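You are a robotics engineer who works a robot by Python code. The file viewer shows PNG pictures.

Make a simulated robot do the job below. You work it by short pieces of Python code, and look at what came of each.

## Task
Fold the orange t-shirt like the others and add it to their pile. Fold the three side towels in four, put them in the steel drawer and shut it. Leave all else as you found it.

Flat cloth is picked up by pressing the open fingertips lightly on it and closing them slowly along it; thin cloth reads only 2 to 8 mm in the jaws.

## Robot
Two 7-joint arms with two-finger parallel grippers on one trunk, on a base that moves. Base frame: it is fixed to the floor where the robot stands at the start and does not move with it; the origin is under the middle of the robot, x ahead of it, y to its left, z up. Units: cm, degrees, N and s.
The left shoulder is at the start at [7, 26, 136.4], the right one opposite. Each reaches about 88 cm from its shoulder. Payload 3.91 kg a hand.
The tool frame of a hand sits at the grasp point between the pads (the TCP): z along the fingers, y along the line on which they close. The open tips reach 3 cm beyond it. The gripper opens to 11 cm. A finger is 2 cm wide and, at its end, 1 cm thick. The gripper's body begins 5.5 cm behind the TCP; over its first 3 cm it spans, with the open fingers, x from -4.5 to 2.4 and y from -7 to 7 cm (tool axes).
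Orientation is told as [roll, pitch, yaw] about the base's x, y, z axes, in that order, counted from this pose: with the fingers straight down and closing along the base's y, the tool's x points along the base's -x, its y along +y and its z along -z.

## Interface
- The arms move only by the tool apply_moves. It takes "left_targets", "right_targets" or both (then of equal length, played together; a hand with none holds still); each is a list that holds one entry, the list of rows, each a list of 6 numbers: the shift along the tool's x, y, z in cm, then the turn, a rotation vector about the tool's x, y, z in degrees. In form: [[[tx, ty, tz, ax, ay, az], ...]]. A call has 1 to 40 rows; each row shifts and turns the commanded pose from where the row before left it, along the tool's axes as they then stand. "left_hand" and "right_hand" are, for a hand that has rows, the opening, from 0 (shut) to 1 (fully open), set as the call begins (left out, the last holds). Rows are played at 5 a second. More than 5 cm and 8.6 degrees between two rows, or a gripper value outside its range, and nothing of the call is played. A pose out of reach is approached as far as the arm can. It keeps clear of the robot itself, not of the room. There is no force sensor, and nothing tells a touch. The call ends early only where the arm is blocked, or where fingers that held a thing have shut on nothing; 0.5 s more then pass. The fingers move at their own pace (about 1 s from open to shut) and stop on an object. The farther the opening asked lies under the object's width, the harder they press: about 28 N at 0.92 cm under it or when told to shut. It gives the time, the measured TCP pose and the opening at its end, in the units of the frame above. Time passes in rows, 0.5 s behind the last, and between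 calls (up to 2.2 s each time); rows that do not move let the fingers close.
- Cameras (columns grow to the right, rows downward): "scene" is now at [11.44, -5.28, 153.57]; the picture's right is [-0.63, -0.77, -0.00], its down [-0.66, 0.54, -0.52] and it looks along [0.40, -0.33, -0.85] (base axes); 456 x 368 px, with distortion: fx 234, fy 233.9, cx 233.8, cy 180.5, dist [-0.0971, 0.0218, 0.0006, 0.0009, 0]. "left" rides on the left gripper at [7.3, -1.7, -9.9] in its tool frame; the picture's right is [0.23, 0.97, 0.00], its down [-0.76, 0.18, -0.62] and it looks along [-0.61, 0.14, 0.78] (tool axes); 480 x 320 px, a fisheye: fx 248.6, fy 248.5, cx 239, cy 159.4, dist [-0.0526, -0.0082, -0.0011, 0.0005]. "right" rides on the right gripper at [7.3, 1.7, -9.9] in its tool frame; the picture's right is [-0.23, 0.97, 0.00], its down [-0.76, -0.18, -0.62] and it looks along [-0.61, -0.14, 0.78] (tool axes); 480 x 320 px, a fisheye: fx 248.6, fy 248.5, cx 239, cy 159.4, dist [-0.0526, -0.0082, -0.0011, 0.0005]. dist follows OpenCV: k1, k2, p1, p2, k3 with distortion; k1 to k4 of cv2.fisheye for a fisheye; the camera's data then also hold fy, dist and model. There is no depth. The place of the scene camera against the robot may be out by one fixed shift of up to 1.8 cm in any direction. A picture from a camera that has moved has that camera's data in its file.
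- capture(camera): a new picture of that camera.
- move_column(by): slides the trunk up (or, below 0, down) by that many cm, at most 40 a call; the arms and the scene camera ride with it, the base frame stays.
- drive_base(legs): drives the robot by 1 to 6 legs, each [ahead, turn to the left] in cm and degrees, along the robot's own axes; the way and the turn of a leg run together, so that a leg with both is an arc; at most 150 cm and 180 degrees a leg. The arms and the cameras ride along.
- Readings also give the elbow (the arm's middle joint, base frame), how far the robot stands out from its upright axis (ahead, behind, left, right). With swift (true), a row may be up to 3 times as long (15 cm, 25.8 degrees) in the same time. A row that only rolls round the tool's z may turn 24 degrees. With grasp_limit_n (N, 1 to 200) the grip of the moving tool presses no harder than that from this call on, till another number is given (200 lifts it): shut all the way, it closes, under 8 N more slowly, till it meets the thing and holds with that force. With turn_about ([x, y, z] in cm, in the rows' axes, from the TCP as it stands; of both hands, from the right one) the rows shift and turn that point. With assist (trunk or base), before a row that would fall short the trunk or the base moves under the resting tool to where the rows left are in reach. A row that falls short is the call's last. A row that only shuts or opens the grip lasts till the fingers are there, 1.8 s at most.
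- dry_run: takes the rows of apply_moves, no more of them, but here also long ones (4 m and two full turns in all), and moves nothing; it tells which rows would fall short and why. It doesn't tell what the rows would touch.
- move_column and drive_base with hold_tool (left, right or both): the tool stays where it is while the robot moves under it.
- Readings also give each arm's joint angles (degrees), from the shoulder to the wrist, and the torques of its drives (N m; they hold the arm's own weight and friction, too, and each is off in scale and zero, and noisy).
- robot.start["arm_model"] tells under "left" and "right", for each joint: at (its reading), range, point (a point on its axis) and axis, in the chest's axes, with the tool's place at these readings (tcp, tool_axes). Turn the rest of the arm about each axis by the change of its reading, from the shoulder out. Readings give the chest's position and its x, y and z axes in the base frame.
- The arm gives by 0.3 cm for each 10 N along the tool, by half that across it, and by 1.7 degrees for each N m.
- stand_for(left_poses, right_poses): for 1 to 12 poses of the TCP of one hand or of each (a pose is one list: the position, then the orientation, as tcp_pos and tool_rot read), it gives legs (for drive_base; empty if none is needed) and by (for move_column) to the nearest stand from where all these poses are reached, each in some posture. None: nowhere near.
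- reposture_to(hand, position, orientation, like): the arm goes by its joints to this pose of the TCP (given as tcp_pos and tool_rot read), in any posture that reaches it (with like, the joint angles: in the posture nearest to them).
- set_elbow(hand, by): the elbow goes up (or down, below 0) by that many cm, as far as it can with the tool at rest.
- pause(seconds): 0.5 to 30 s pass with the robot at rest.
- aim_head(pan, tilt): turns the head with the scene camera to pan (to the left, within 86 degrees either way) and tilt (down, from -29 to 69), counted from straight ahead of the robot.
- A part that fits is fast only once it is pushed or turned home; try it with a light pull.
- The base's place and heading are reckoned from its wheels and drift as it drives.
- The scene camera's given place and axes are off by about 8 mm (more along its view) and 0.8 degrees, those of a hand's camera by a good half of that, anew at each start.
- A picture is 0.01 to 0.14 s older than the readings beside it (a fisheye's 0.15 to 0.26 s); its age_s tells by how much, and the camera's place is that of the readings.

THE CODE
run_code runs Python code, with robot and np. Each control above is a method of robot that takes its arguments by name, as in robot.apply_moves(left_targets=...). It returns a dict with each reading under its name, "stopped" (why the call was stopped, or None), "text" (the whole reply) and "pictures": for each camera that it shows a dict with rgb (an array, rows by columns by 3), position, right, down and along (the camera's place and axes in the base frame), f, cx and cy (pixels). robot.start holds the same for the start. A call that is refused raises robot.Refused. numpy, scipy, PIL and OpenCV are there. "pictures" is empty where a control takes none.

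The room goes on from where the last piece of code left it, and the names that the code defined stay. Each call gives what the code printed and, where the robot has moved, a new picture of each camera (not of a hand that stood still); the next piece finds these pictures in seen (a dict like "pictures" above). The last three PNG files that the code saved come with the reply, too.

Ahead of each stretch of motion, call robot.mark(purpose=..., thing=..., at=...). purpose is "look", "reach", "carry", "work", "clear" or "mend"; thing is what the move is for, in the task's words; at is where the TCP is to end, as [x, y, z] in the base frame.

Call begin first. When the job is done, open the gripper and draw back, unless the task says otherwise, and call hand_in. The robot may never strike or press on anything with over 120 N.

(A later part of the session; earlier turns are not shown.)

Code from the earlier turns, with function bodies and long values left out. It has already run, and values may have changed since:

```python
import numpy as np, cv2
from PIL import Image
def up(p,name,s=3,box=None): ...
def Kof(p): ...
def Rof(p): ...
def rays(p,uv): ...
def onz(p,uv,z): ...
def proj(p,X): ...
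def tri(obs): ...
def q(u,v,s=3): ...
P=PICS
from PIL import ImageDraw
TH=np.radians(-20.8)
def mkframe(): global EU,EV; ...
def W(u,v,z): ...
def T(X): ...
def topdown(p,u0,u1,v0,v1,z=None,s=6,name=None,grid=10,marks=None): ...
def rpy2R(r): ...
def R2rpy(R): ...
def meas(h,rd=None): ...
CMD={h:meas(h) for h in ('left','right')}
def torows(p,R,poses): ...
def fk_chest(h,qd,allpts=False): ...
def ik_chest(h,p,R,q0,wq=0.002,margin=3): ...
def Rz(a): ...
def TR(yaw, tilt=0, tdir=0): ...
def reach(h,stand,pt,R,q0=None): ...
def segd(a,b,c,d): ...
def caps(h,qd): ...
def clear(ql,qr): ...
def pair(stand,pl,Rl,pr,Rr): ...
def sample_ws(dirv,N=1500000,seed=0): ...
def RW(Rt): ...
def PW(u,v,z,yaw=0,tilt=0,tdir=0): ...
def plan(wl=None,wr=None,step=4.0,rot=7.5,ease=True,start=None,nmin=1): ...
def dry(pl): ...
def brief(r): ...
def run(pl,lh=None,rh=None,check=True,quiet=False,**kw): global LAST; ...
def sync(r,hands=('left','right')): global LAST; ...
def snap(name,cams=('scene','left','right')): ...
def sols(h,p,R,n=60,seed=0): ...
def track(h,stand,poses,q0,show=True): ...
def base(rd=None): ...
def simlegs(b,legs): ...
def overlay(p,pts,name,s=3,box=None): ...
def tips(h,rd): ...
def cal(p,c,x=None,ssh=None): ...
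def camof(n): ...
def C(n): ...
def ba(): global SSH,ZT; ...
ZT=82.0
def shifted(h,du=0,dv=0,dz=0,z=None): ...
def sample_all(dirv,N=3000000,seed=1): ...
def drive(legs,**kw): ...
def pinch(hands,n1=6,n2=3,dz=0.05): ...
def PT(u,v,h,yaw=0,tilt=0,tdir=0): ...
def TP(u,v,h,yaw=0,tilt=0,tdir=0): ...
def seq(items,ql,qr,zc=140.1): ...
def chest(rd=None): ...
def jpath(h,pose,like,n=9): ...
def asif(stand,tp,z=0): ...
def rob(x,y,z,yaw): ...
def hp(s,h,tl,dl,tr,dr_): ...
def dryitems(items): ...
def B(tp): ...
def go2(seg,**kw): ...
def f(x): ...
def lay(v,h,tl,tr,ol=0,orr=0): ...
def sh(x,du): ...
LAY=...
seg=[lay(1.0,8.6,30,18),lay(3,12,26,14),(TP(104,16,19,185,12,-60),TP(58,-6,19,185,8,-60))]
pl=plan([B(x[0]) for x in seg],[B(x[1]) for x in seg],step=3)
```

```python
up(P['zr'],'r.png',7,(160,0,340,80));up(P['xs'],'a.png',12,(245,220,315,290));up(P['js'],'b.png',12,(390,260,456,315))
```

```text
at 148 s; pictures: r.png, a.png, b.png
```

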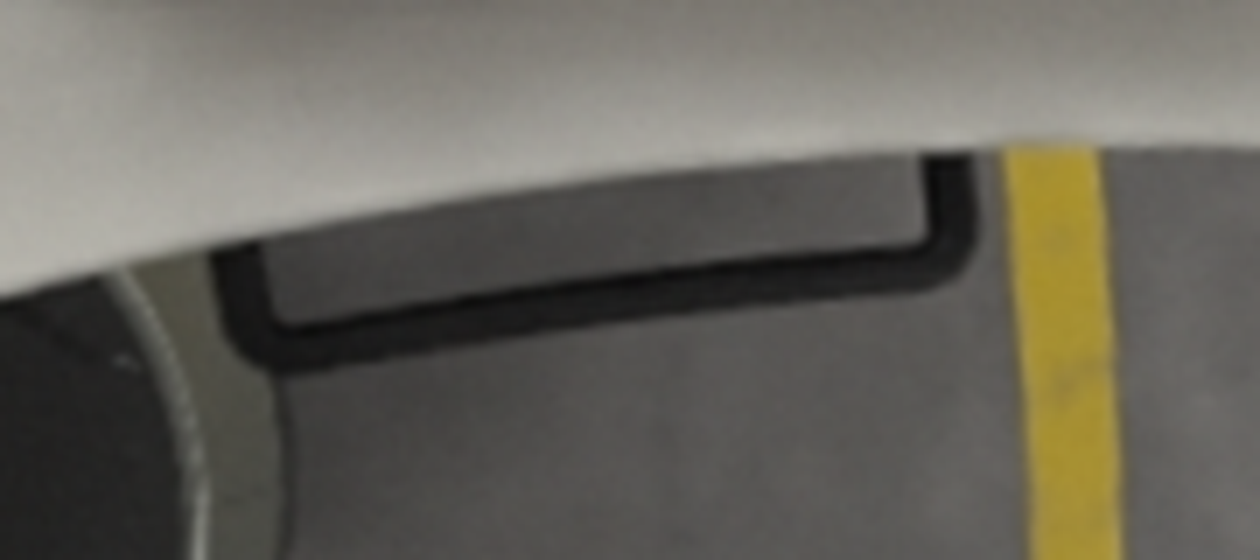

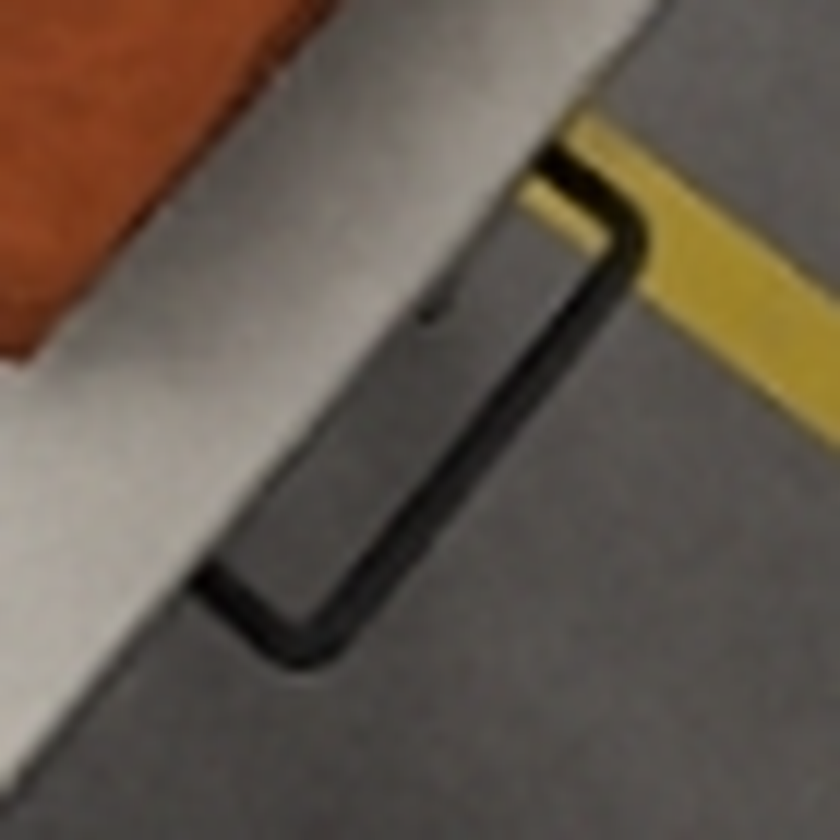

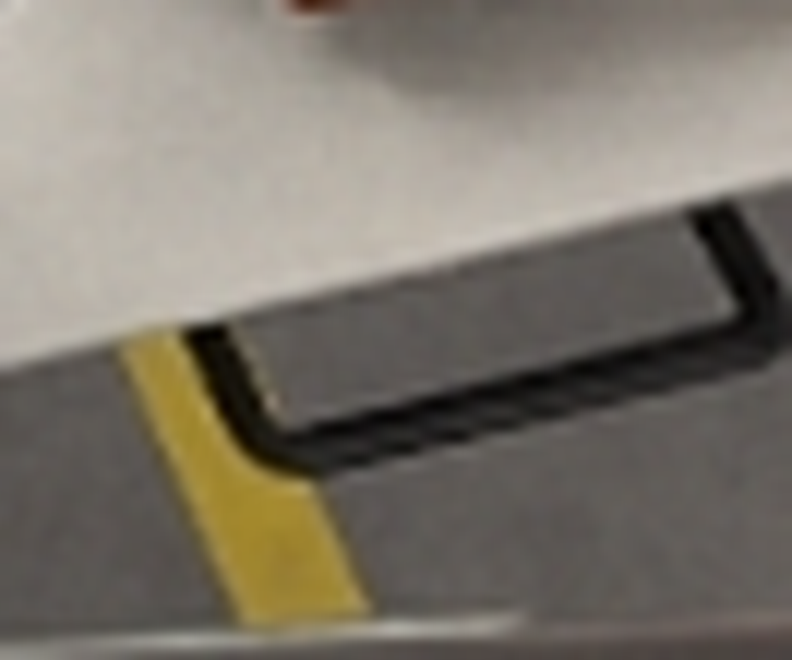

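```python
def z_(ox,oy,s,x,y): return (ox+(x+.5)/s-.5,oy+(y+.5)/s-.5)
HL,e1=tri([(C('zr'),z_(160,0,7,258,352)),(C('xs'),z_(245,220,12,303,662)),(C('js'),z_(390,260,12,268,462))])
HR,e2=tri([(C('zr'),z_(160,0,7,955,265)),(C('xs'),z_(245,220,12,645,232)),(C('js'),z_(390,260,12,783,328))])
print(T(HL),e1,T(HR),e2)
print('table edge',T(onz(C('zr'),[z_(160,0,7,0,297),z_(160,0,7,500,185),z_(160,0,7,1200,146)],ZT)))
st=tuple(base())+(129,)
for yaw in (90,-90):
  for lean in (55,70,85):
    out=[]
    for u in (52,60.3,45,28):
        R=TR(yaw,lean,0);Q=Rz(st[2]).T
        ss=sols('right',Q@(np.array([u,-11,70.2])-[st[0],st[1],st[3]]),Q@R,n=14)
        out.append([x.round(0).astype(int).tolist() for x in ss[::max(1,len(ss)//2)]])
    print(yaw,lean);[print('    ',o) for o in out]
```

```text
[59.82 -2.   70.54] [0.56, 0.38, 0.4] [ 59.82 -19.51  71.41] [0.69, 0.26, 0.6]
table edge [[ 63.01   1.3   82.  ]
 [ 63.11  -8.    82.  ]
 [ 62.93 -21.86  82.  ]]
90 55
     [[-24, 21, 4, 92, -47, -6, -91], [-3, 51, -63, 95, 8, 3, -61], [27, 52, -114, 94, 38, -2, -45]]
     [[-14, 23, -14, 92, -34, -10, -84], [5, 43, -64, 93, 4, -5, -60], [33, 44, -115, 92, 33, -10, -41]]
     [[-30, 33, -2, 93, -37, 6, -86], [-9, 57, -63, 94, 13, 10, -61]]
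     [[-42, 37, 14, 77, -52, 26, -101], [-24, 64, -63, 81, 29, 33, -55]]
90 70
     [[-21, 29, -10, 82, -34, 21, -90], [-6, 47, -61, 84, 15, 24, -61], [20, 46, -114, 79, 54, 14, -39]]
     [[-13, 25, -20, 82, -27, 15, -86], [1, 40, -62, 83, 11, 17, -62], [26, 40, -114, 79, 49, 7, -39]]
     [[-27, 28, 3, 79, -48, 26, -98], [-12, 51, -60, 82, 20, 32, -60], [14, 50, -113, 76, 60, 21, -37]]
     [[-26, 36, 12, 46, -79, 42, -130], [-32, 52, -39, 67, 15, 58, -63]]
90 85
     [[-15, 26, -10, 65, -44, 43, -102], [-10, 38, -50, 70, 12, 48, -65]]
     [[-9, 16, -3, 62, -52, 32, -108], [-1, 33, -57, 69, 15, 40, -63], [17, 31, -107, 57, 64, 25, -28]]
     [[-17, 26, 1, 55, -65, 46, -118], [-14, 41, -50, 67, 20, 56, -60]]
     [[-20, 43, -31, 42, -36, 85, -104], [-25, 41, -37, 47, 20, 83, -57]]
-90 55
     [[-22, 12, 18, 90, -61, -12, 83], [-7, 50, -56, 95, 4, 3, 117], [19, 53, -101, 94, 30, 0, 131]]
     [[-13, -1, 24, 87, -65, -25, 76], [-9, 34, -34, 93, -17, -6, 107], [17, 46, -86, 93, 17, -6, 128]]
     [[-23, 9, 35, 86, -76, -12, 76], [-17, 54, -49, 95, 4, 11, 115]]
     [[-34, 61, -43, 82, 15, 35, 117], [-25, 64, -62, 81, 28, 33, 125], [-10, 64, -89, 79, 45, 29, 134]]
-90 70
     [[-15, 5, 35, 72, -79, -3, 65], [-15, 41, -39, 85, -3, 25, 108], [12, 48, -98, 81, 43, 19, 134]]
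     [[-9, -1, 32, 72, -74, -10, 64], [-9, 33, -37, 83, -10, 17, 104], [18, 42, -96, 81, 36, 12, 133]]
     [[-19, 11, 37, 68, -83, 4, 62], [-3, 53, -79, 81, 35, 29, 129]]
     [[-34, 50, -29, 68, 0, 58, 107], [-25, 53, -58, 63, 39, 55, 134], [-20, 53, -70, 59, 53, 52, 144]]
-90 85
     [[-12, 18, 9, 56, -69, 33, 61], [-7, 39, -58, 69, 22, 47, 122]]
     [[-2, 4, 33, 46, -83, 6, 48], [-8, 27, -33, 69, -15, 40, 98], [9, 34, -84, 64, 44, 35, 137]]
     [[-12, 22, 14, 44, -83, 36, 47], [-15, 41, -50, 67, 19, 56, 120]]
     [[-11, 41, -41, 30, -54, 92, 58], [-25, 43, -32, 48, -7, 82, 101]]
at 148 s; pictures: none, as the robot has not moved
```

```python
def TC(u,v,z,yaw=0,tilt=0,tdir=0): return (np.array([u,v,z],float),TR(yaw,tilt,tdir))
b0=base()
SEG=[(TP(112,11,18,200,10,-48),TC(49,-9,86,150,25,0)),(TP(121,4,14,222,12,-48),TC(51,-10.8,76.5,90,58,0))]
def dz_(x,dz): return tuple((p+[0,0,dz],R) for p,R in x)
cur=lambda h:(T(CMD[h][0]),Rz(-np.degrees(TH))@CMD[h][1])
DZ=13
pre=(cur('left'),(cur('right')[0]-[0,0,DZ],cur('right')[1]))
pull=[(SEG[1][0],TC(u,-10.8,70.8,90,58,0)) for u in (59.8,45,27)]
print(dryitems([(b0,dz_(x,DZ)) for x in [pre]+SEG+pull]))
```

```text
every row is in reach
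at 148 s; pictures: scene
```

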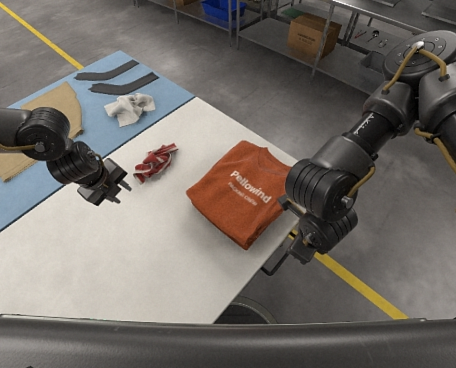

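```python
robot.mark(purpose='reach',thing='steel drawer handle (right hand), red side towel (left hand)',at=list(W(59.8,-10.8,70.8)))
r=robot.move_column(by=-DZ,hold_tool='left');sync(r)
r=go2(SEG,step=3.5,lh=11,rh=5)
snap('A');up(P['Al'],'l.png');overlay(C('Ar'),[HL,HR,(HL+HR)/2],'r.png',2);up(P['As'],'a.png')
```

```text
t 150.9 stop None | base [57.18, 9.68, -69.0] chest 129.5
 left uvz [103.74  16.56 103.99] err [0. 0. 0.] 0.0deg w 3.60 elb [111.  41. 137.] q [ 110   50 -119  129  -67   -8   38]
 right uvz [57.91 -5.61 90.95] err [0. 0. 0.] 0.0deg w 3.57 elb [ 58. -24. 127.] q [  89   10 -129  140  -70  -35  -15]
t 154.8 stop None | base [57.18, 9.68, -69.0] chest 129.5
 left uvz [120.57   4.44  98.81] err [-0.01 -0.03 -0.12] 0.3deg w 11.02 elb [110.  30. 132.] q [  97   34 -117   72  -61    5   40]
 right uvz [ 50.94 -10.82  76.44] err [-0.06 -0.02 -0.06] 0.2deg w 4.96 elb [ 17. -20. 109.] q [  21   60 -104  106   33   -2  -52]
at 155 s; pictures: scene, right, left, l.png, r.png, a.png
```

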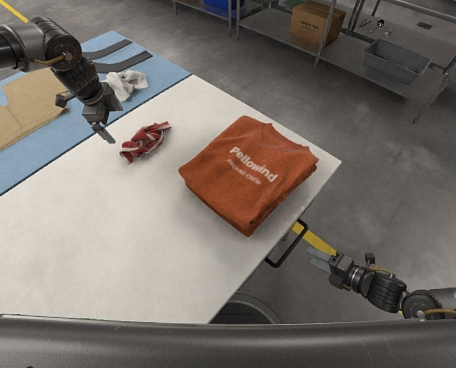

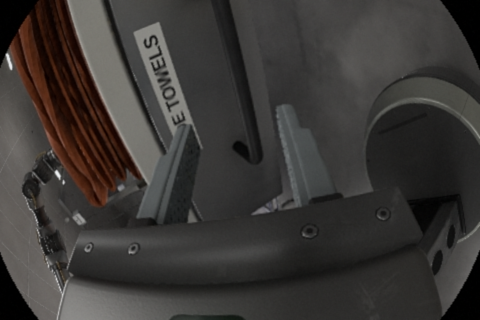

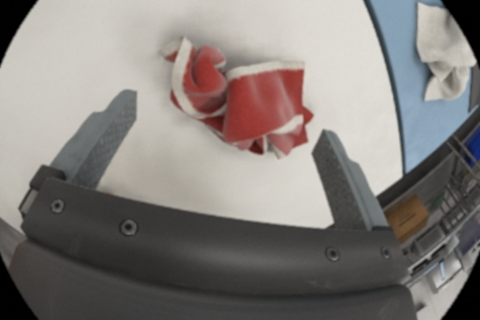

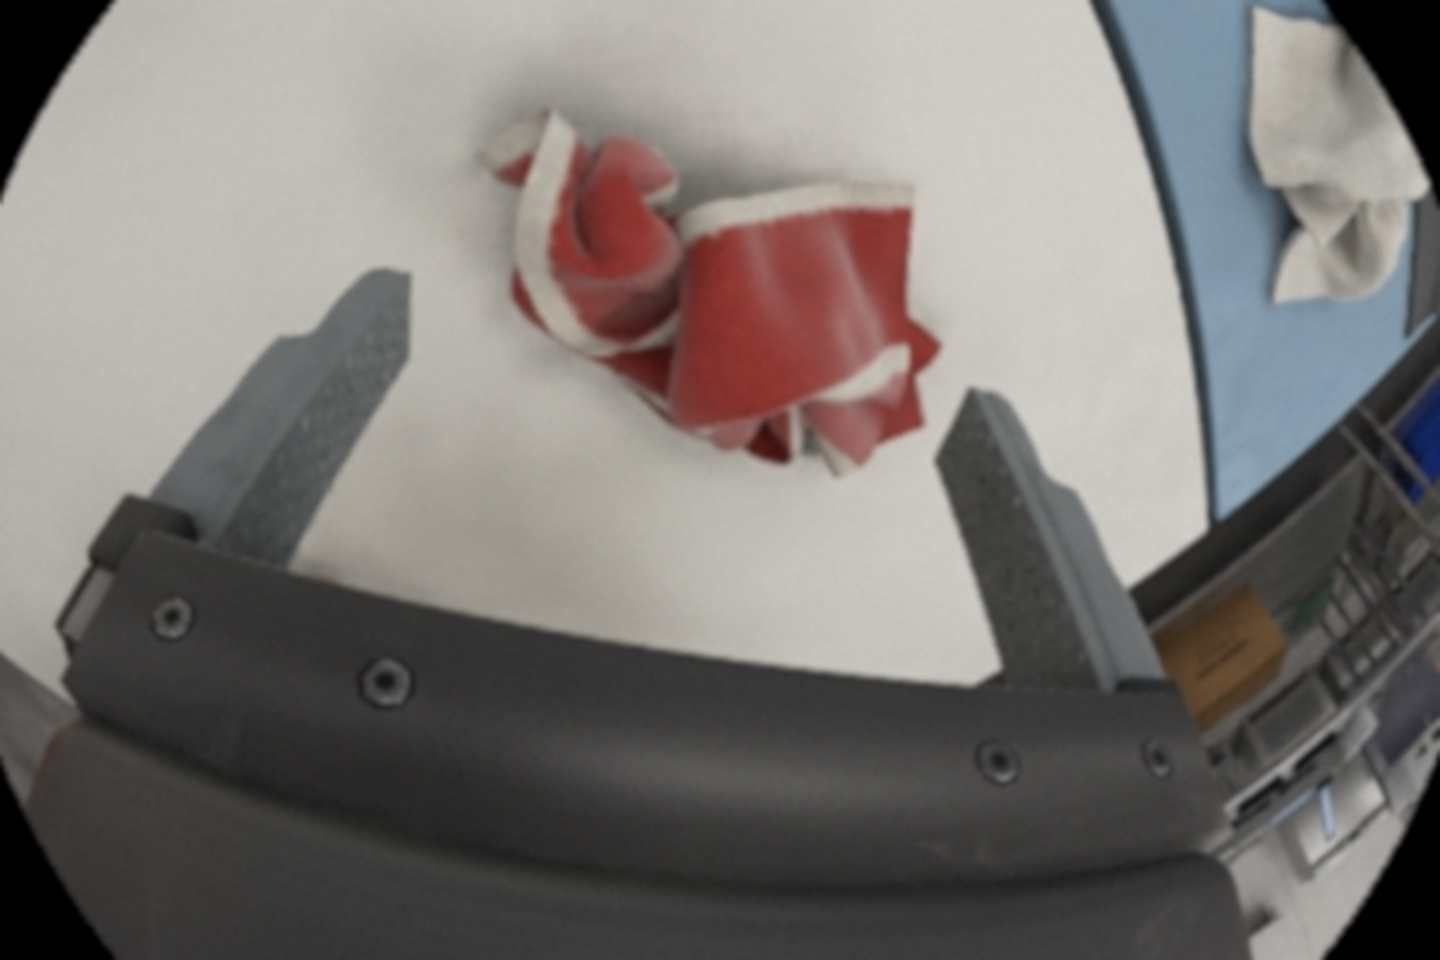

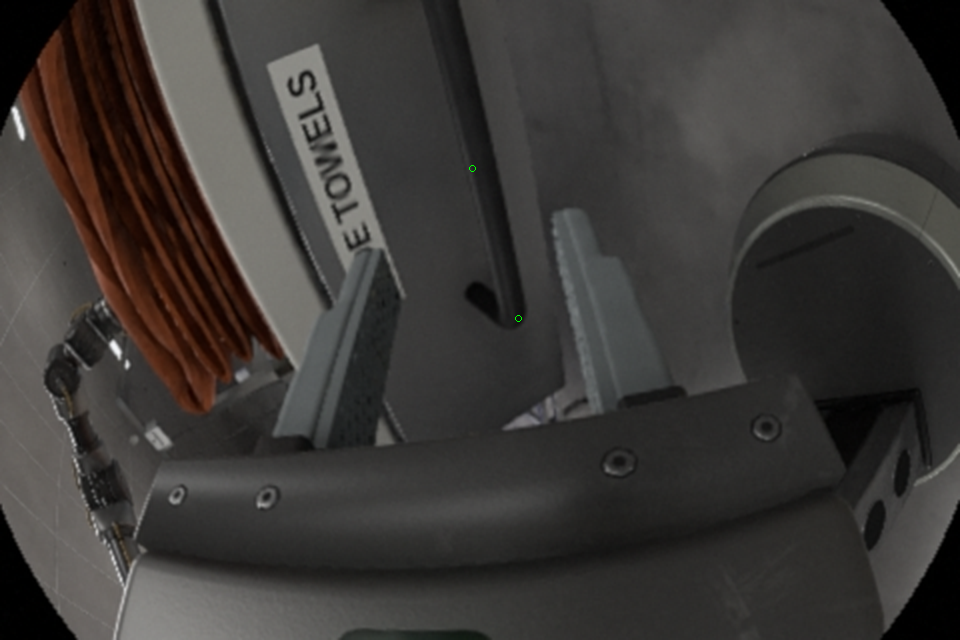

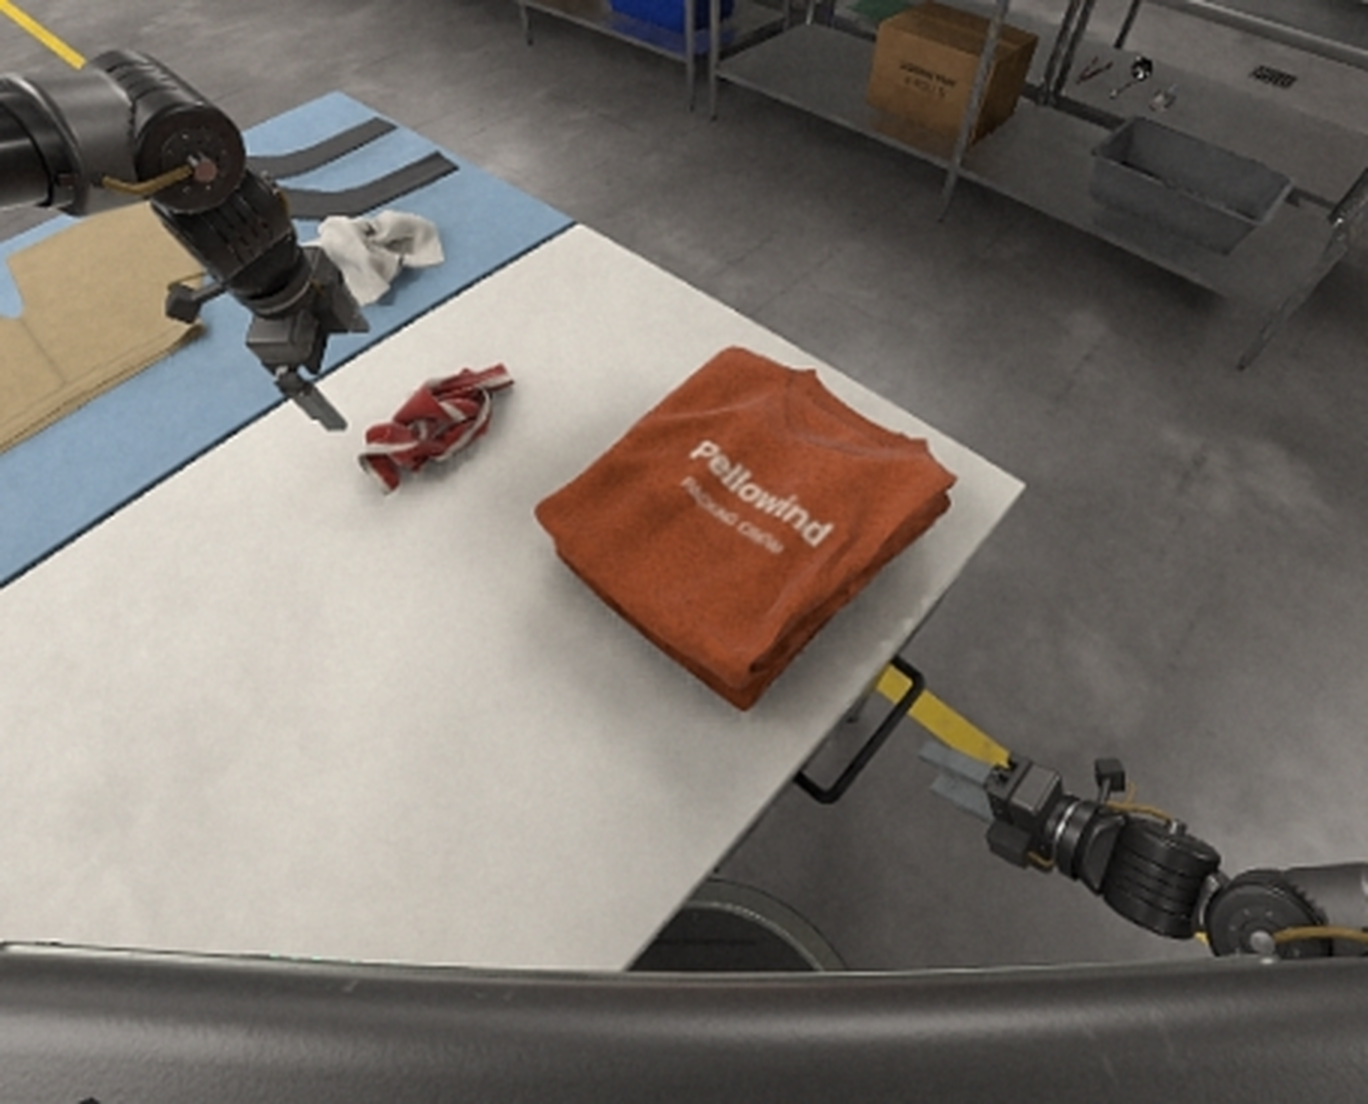

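```python
def plane(p,uvs):
    d=rays(p,uvs);n=np.linalg.svd(d)[2][-1];return n,n@np.array(p['position'])
n1,d1=plane(C('Ar'),[q(442,2,2),q(481,168,2),q(510,300,2)]);n2,d2=plane(C('zr'),[z_(160,0,7,330,345),z_(160,0,7,600,305),z_(160,0,7,900,270)])
HB=T(np.linalg.solve(np.array([n1,n2,EV]),[d1,d2,-10.8]));print(HB)
a=TR(90,58,0)[:,2]
pl=plan(None,[B(TC(*(HB-4*a),90,58,0)),B(TC(*(HB-0.7*a),90,58,0))],step=2.5)
r=run(pl)
r=run({'right':[CMD['right']]*3},rh=0,grasp_limit_n=200,check=False)
print(r['right_joint torques'])
```

```text
[ 59.11 -10.8   70.92]
t 156.9 stop None | base [57.18, 9.68, -69.0] chest 129.5
 left uvz [120.57   4.42  98.81] err [-0.02 -0.04 -0.12] 0.3deg w 11.02 elb [110.  30. 132.] q [  97   34 -117   72  -61    5   40]
 right uvz [ 58.46 -10.78  71.23] err [-0.06  0.02 -0.06] 0.2deg w 4.96 elb [ 23. -18. 104.] q [  23   47 -101   93   29   -4  -48]
t 158.1 stop None | base [57.18, 9.68, -69.0] chest 129.5
 left uvz [120.58   4.46  98.8 ] err [-0.01 -0.01 -0.13] 0.3deg w 11.02 elb [110.  30. 132.] q [  97   34 -117   72  -61    5   40]
 right uvz [ 58.6  -10.81  71.4 ] err [ 0.08 -0.01  0.11] 0.2deg w 1.39 elb [ 23. -18. 104.] q [  23   47 -101   93   29   -3  -48]
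[6.32, 12.73, 2.12, 4.01, 0.48, -0.08, -0.07]
at 158 s; pictures: scene, right
```

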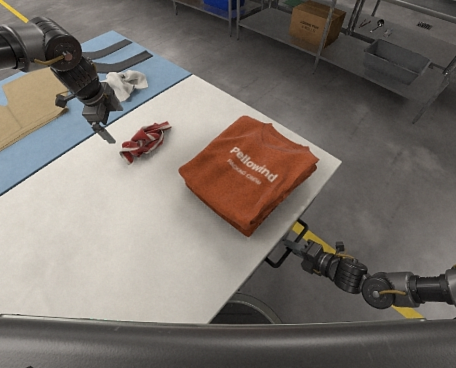

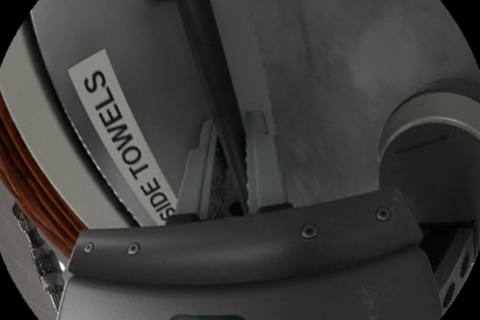

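```python
robot.mark(purpose='work',thing='steel drawer: pull open',at=list(W(28,-10.8,71.4)))
H0=T(CMD['right'][0])+[0.08,0,0.11]
r=run(plan(None,[B(TC(H0[0]-24,H0[1],H0[2],90,58,0))],step=2.0))
print(r['right_joint torques'])
snap('B');up(P['Bs'],'a.png')
```

```text
t 161.3 stop None | base [57.18, 9.68, -69.0] chest 129.5
 left uvz [120.58   4.44  98.81] err [-0.   -0.02 -0.12] 0.3deg w 11.02 elb [110.  30. 132.] q [  97   34 -117   72  -61    5   40]
 right uvz [ 34.64 -10.7   71.41] err [0.04 0.1  0.01] 0.3deg w 1.39 elb [ 12. -16. 109.] q [   5   62 -106   84   50   21  -45]
[-0.42, 20.17, -1.34, 1.41, 0.52, -0.07, -0.15]
at 161 s; pictures: scene, right, a.png
```

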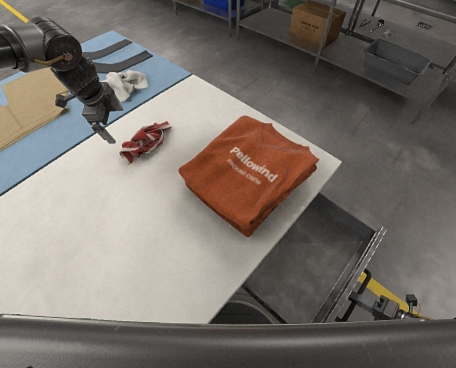

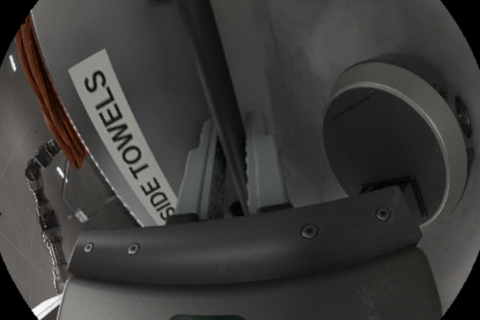

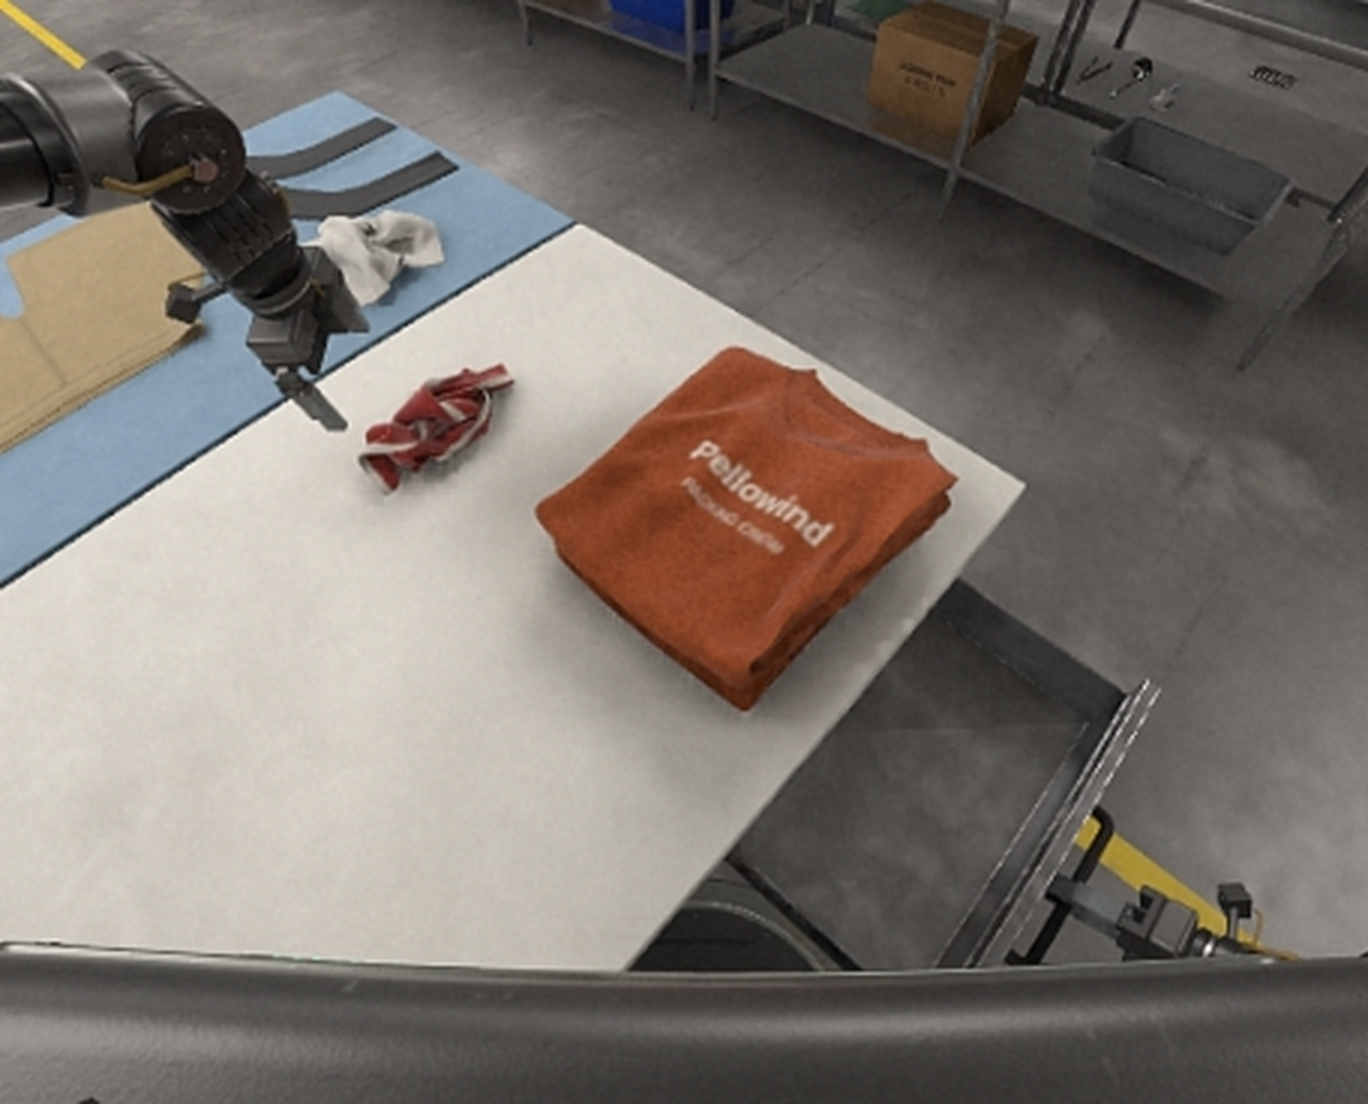

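```python
for d in (29,34):
    r=run(plan(None,[B(TC(H0[0]-d,H0[1],H0[2],90,58,0))],step=1.6))
    print(r['right_joint torques'])
    if T(meas('right')[0]-CMD['right'][0])[0]>0.3: break
snap('B');up(P['Bs'],'a.png')
```

```text
t 162.5 stop None | base [57.18, 9.68, -69.0] chest 129.5
 left uvz [120.58   4.42  98.82] err [-0.   -0.05 -0.11] 0.3deg w 11.02 elb [110.  30. 132.] q [  97   34 -117   72  -61    5   40]
 right uvz [ 29.57 -10.68  71.42] err [-0.03  0.12  0.02] 0.3deg w 1.39 elb [ 11. -14. 110.] q [  -1   63 -104   77   56   26  -41]
[-0.98, 24.81, -1.23, 0.2, 1.24, -0.04, -0.15]
t 163.7 stop None | base [57.18, 9.68, -69.0] chest 129.5
 left uvz [120.57   4.44  98.83] err [-0.01 -0.02 -0.1 ] 0.3deg w 11.02 elb [110.  30. 132.] q [  97   34 -117   72  -61    5   40]
 right uvz [ 24.59 -10.65  71.42] err [-0.01  0.15  0.02] 0.3deg w 1.39 elb [  9. -12. 109.] q [  -8   62 -101   68   63   32  -34]
[-3.42, 24.79, -0.76, -1.39, 1.81, -0.15, -0.1]
at 164 s; pictures: scene, right, a.png
```

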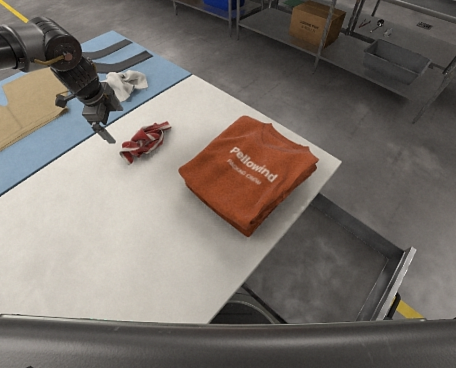

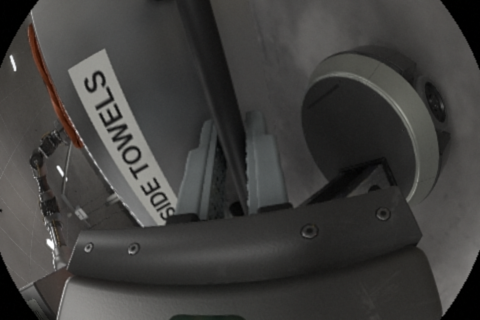

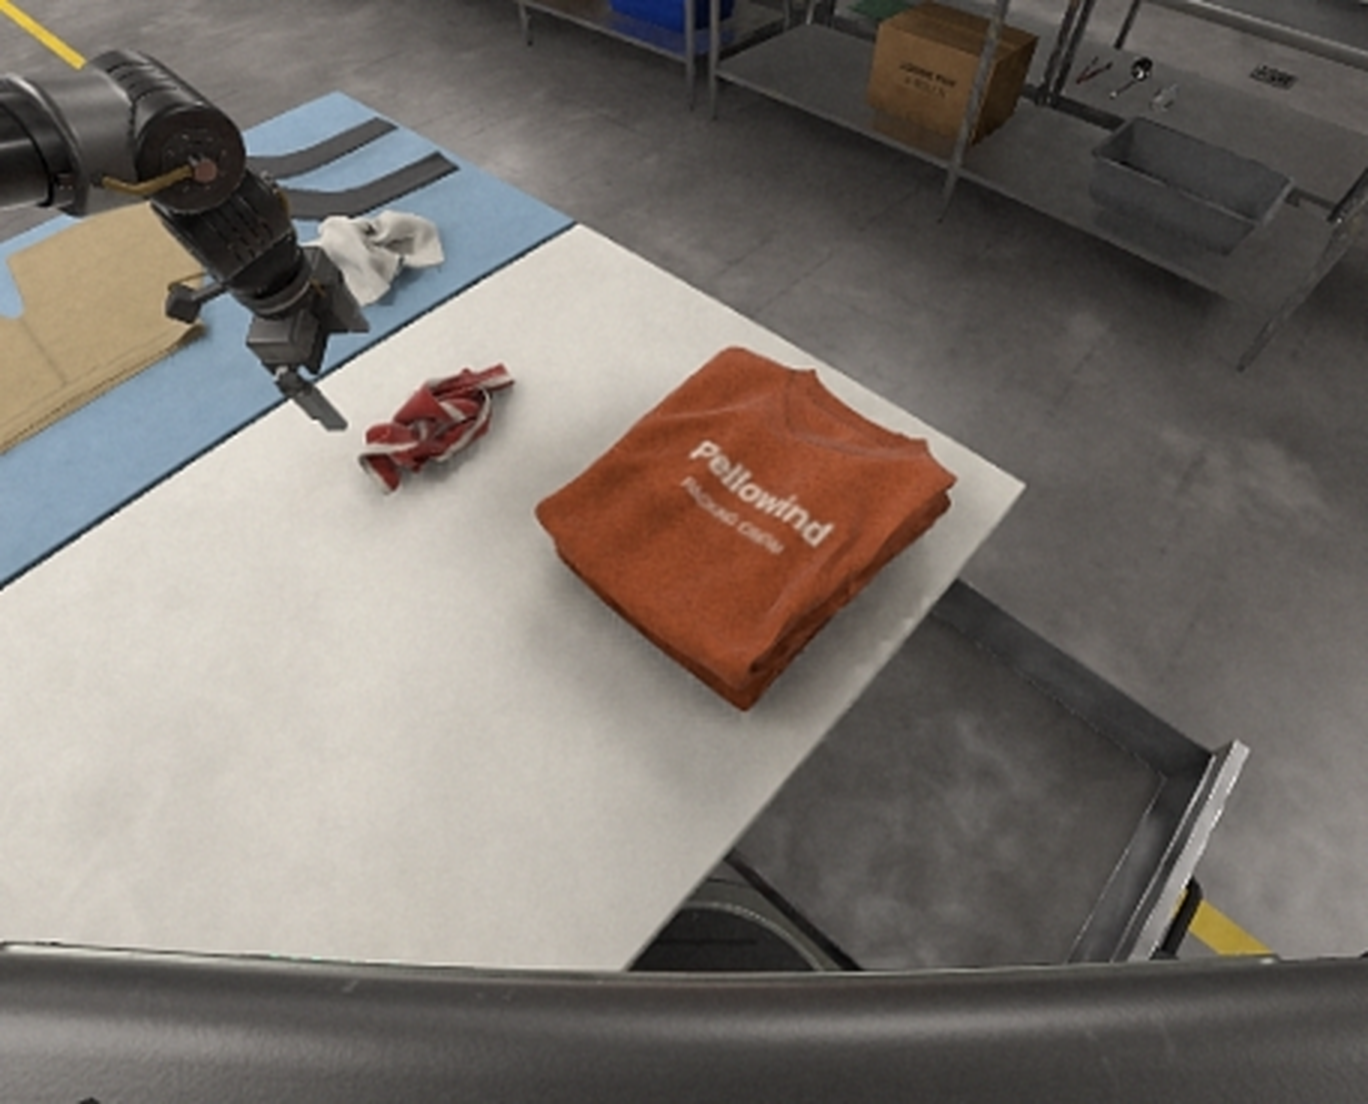

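```python
def crop3d(n,X,half,size=480,pts=[]):
    p=C(n);c=proj(p,X)[0];d=np.linalg.norm(np.array(p['position'])-X);r=half/d*p['f']
    M=np.array([[size/2/r,0,size/2-c[0]*size/2/r],[0,size/2/r,size/2-c[1]*size/2/r]])
    im=Image.fromarray(cv2.warpAffine(p['rgb'],M,(size,size),flags=cv2.INTER_LANCZOS4));dr=ImageDraw.Draw(im);dr.text((3,3),n,fill=(0,0,255))
    for i,Y in enumerate(pts):
        x,y=M@np.r_[proj(p,Y)[0],1];dr.ellipse([x-3,y-3,x+3,y+3],outline=(0,255,0));dr.text((x+4,y),str(i),fill=(0,160,0))
    CROP[n]=M;return im
CROP={}
def uncrop(n,x,y):
    M=CROP[n];return ((x-M[0,2])/M[0,0],(y-M[1,2])/M[1,1])
def sheet(ns,X,half,name,size=480,cols=3,pts=[]):
    I=Image.new('RGB',(size*min(cols,len(ns)),size*((len(ns)+cols-1)//cols)))
    for i,n in enumerate(ns): I.paste(crop3d(n,X,half,size,pts),(size*(i%cols),size*(i//cols)))
    I.save(name)
sheet(['Al','Bs','xs','js','ks','vs'],W(122,0,85),13,'a.png')
topdown(C('Al'),108,138,-16,14,name='t.png',s=30,z=83,grid=2);
```

```text
at 164 s; pictures: a.png, t.png
```

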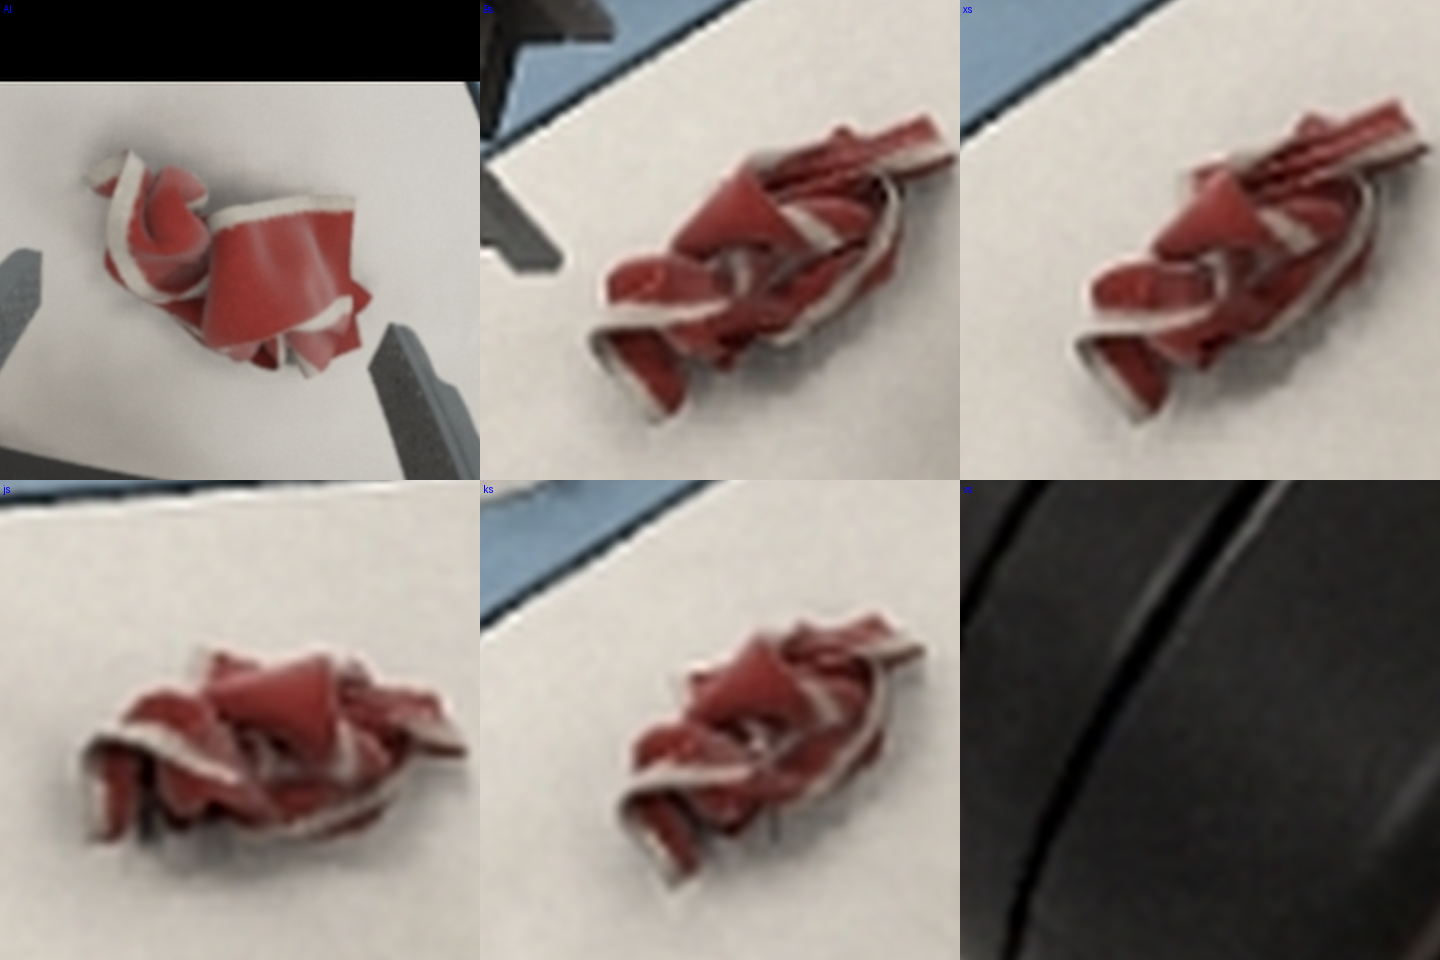

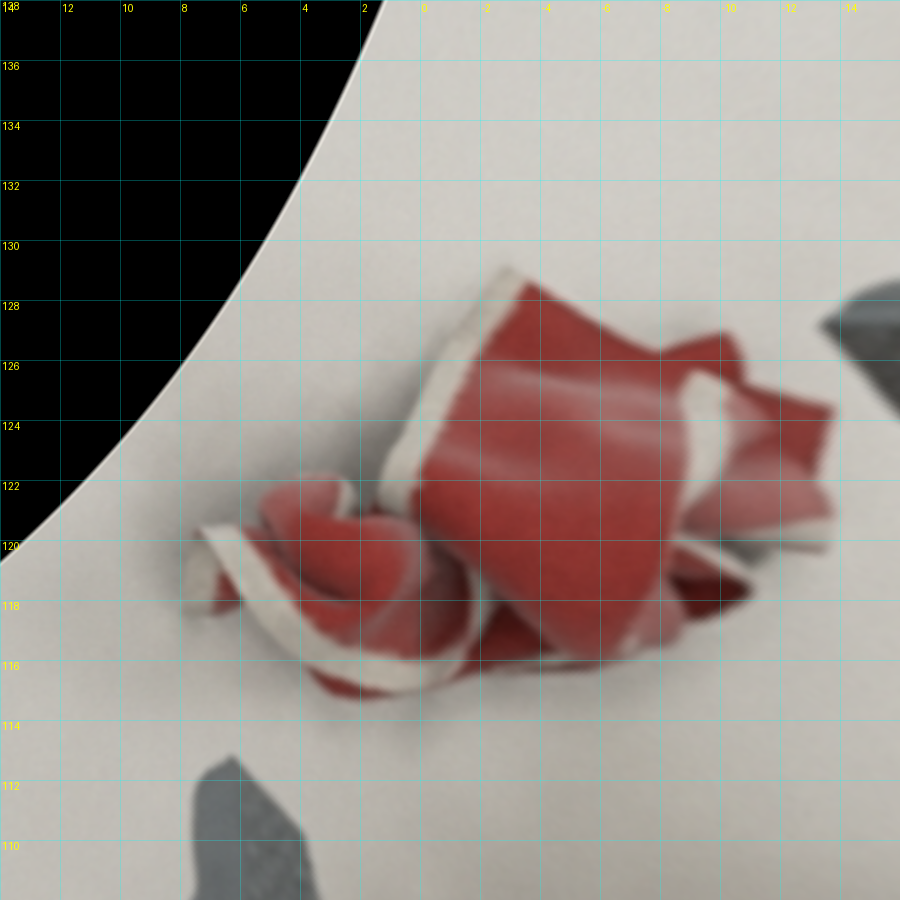

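```python
X,e=tri([(C('Al'),uncrop('Al',354,197)),(C('xs'),uncrop('xs',226,177)),(C('js'),uncrop('js',203,168)),(C('ks'),uncrop('ks',204,197))]);print(T(X),e)
X2,e=tri([(C('Al'),uncrop('Al',84,178)),(C('xs'),uncrop('xs',178,425)),(C('js'),uncrop('js',88,362)),(C('Bs'),uncrop('Bs',178,423))]);print(T(X2),e)
X3,e=tri([(C('Al'),uncrop('Al',130,150)),(C('xs'),uncrop('xs',115,347)),(C('js'),uncrop('js',83,270)),(C('Bs'),uncrop('Bs',106,340))]);print(T(X3),e)
X4,e=tri([(C('Al'),uncrop('Al',207,345)),(C('xs'),uncrop('xs',300,240)),(C('js'),uncrop('js',325,255)),(C('Bs'),uncrop('Bs',305,232))]);print(T(X4),e)
X5,e=tri([(C('Al'),uncrop('Al',215,215)),(C('xs'),uncrop('xs',195,248)),(C('js'),uncrop('js',203,212)),(C('Bs'),uncrop('Bs',192,243))]);print(T(X5),e)
X6,e=tri([(C('Al'),uncrop('Al',352,300)),(C('xs'),uncrop('xs',275,163)),(C('js'),uncrop('js',335,178)),(C('Bs'),uncrop('Bs',272,160))]);print(T(X6),e)
sheet(['Al','Bs','xs','js','ks','zl'],W(122,0,85),13,'a.png',pts=[X,X2,X3,X4,X5,X6])
```

```text
[129.3   -3.24  81.76] [0.26, 0.37, 0.51, 0.45]
[117.59   8.19  81.94] [0.61, 0.23, 0.55, 0.15]
[120.99   8.28  85.36] [0.63, 0.06, 0.53, 0.17]
[117.61  -1.6   87.88] [0.72, 0.37, 0.65, 0.43]
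[122.08   2.44  86.66] [0.31, 0.23, 0.44, 0.24]
[124.27  -4.74  86.62] [1.63, 1.0, 0.67, 0.89]
at 164 s; pictures: a.png
```

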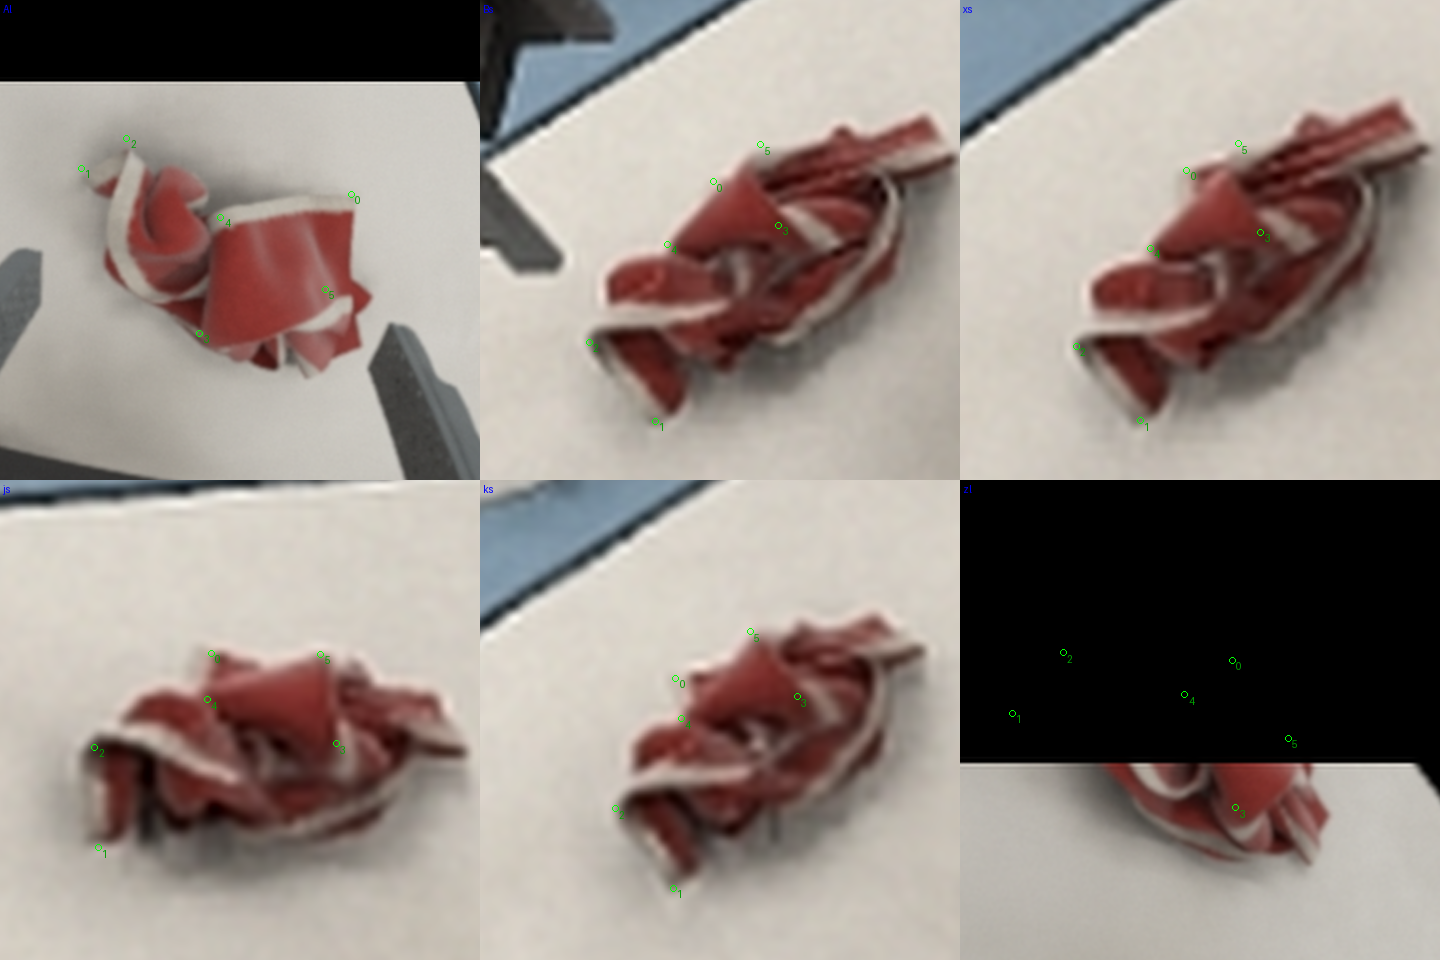

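```python
robot.mark(purpose='reach',thing='red side towel (free corner)',at=list(W(125,-3,85)))
a=TR(90,58,0)[:,2];Hn=np.array([H0[0]-34,H0[1],H0[2]])
seg=[(TP(122,3,13,200,16,-42),TC(*(Hn-6*a),90,58,0)),(TP(124,0,10,170,22,-38),TC(24,-10,88,110,45,0)),(TP(125.6,-3.3,4.5,143,28,-37),TC(42,-14,102,150,25,0))]
pl=plan([B(x[0]) for x in seg],[B(x[1]) for x in seg],step=3.5)
for h in pl: pl[h]=[CMD[h]]*2+pl[h]
r=run(pl,lh=3.6,rh=5)
snap('C');overlay(C('Cl'),[W(129.2,-3.2,82.2),W(126.1,-3.9,82.2)],'l.png',4,(100,0,380,230));topdown(C('Cl'),116,136,-14,8,name='t.png',s=40,z=82.3,grid=2);
```

```text
Traceback (most recent call last):
  File "code75", line 7, in <module>
    r=run(pl,lh=3.6,rh=5)
  File "code12", line 42, in run
    if 'every row is in reach' not in t: raise RuntimeError(t)
                                         ^^^^^^^^^^^^^^^^^^^^^
RuntimeError: right hand would fall short: row 15, 16, 17, 18 (row 15: joint 4 at its end (1 is at the shoulder); short by 2.2 cm and 4.0 degrees; the last pose is in reach with the trunk moved by 10.0 cm; with assist the robot looks for a place from which the rows are in reach)
at 164 s; pictures: scene
```

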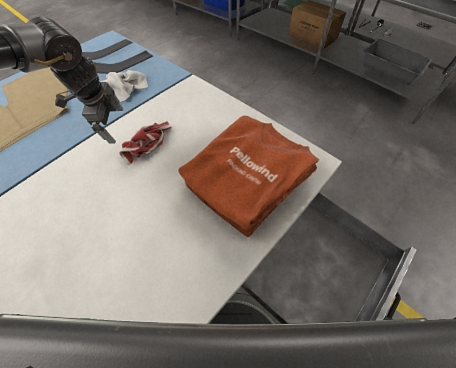

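```python
seg=[(TP(122,3,13,200,16,-42),TC(*(Hn-6*a),90,58,0)),(TP(124,0,10,170,22,-38),TC(25,-17,89,110,40,-10)),(TP(125.6,-3.3,4.5,143,28,-37),TC(52,-22,99,150,18,-20))]
pl=plan([B(x[0]) for x in seg],[B(x[1]) for x in seg],step=3.5)
for h in pl: pl[h]=[CMD[h]]*2+pl[h]
r=run(pl,lh=3.6,rh=5)
snap('C');overlay(C('Cl'),[W(129.2,-3.2,82.2),W(126.1,-3.9,82.2)],'l.png',4,(100,0,380,230));topdown(C('Cl'),116,136,-14,8,name='t.png',s=40,z=82.3,grid=2);
```

```text
t 169.2 stop None | base [57.18, 9.68, -69.0] chest 129.6
 left uvz [124.41  -2.42  89.02] err [-0.07  0.03 -0.13] 0.4deg w 3.60 elb [107.  24. 124.] q [  84   24 -122   55  -39   -6  -41]
 right uvz [ 51.88 -22.02  98.93] err [-0.12 -0.02 -0.07] 0.2deg w 4.96 elb [ 23. -28. 122.] q [ 64  64 -68 139 -83 -22 -38]
at 169 s; pictures: scene, right, left, l.png, t.png
```

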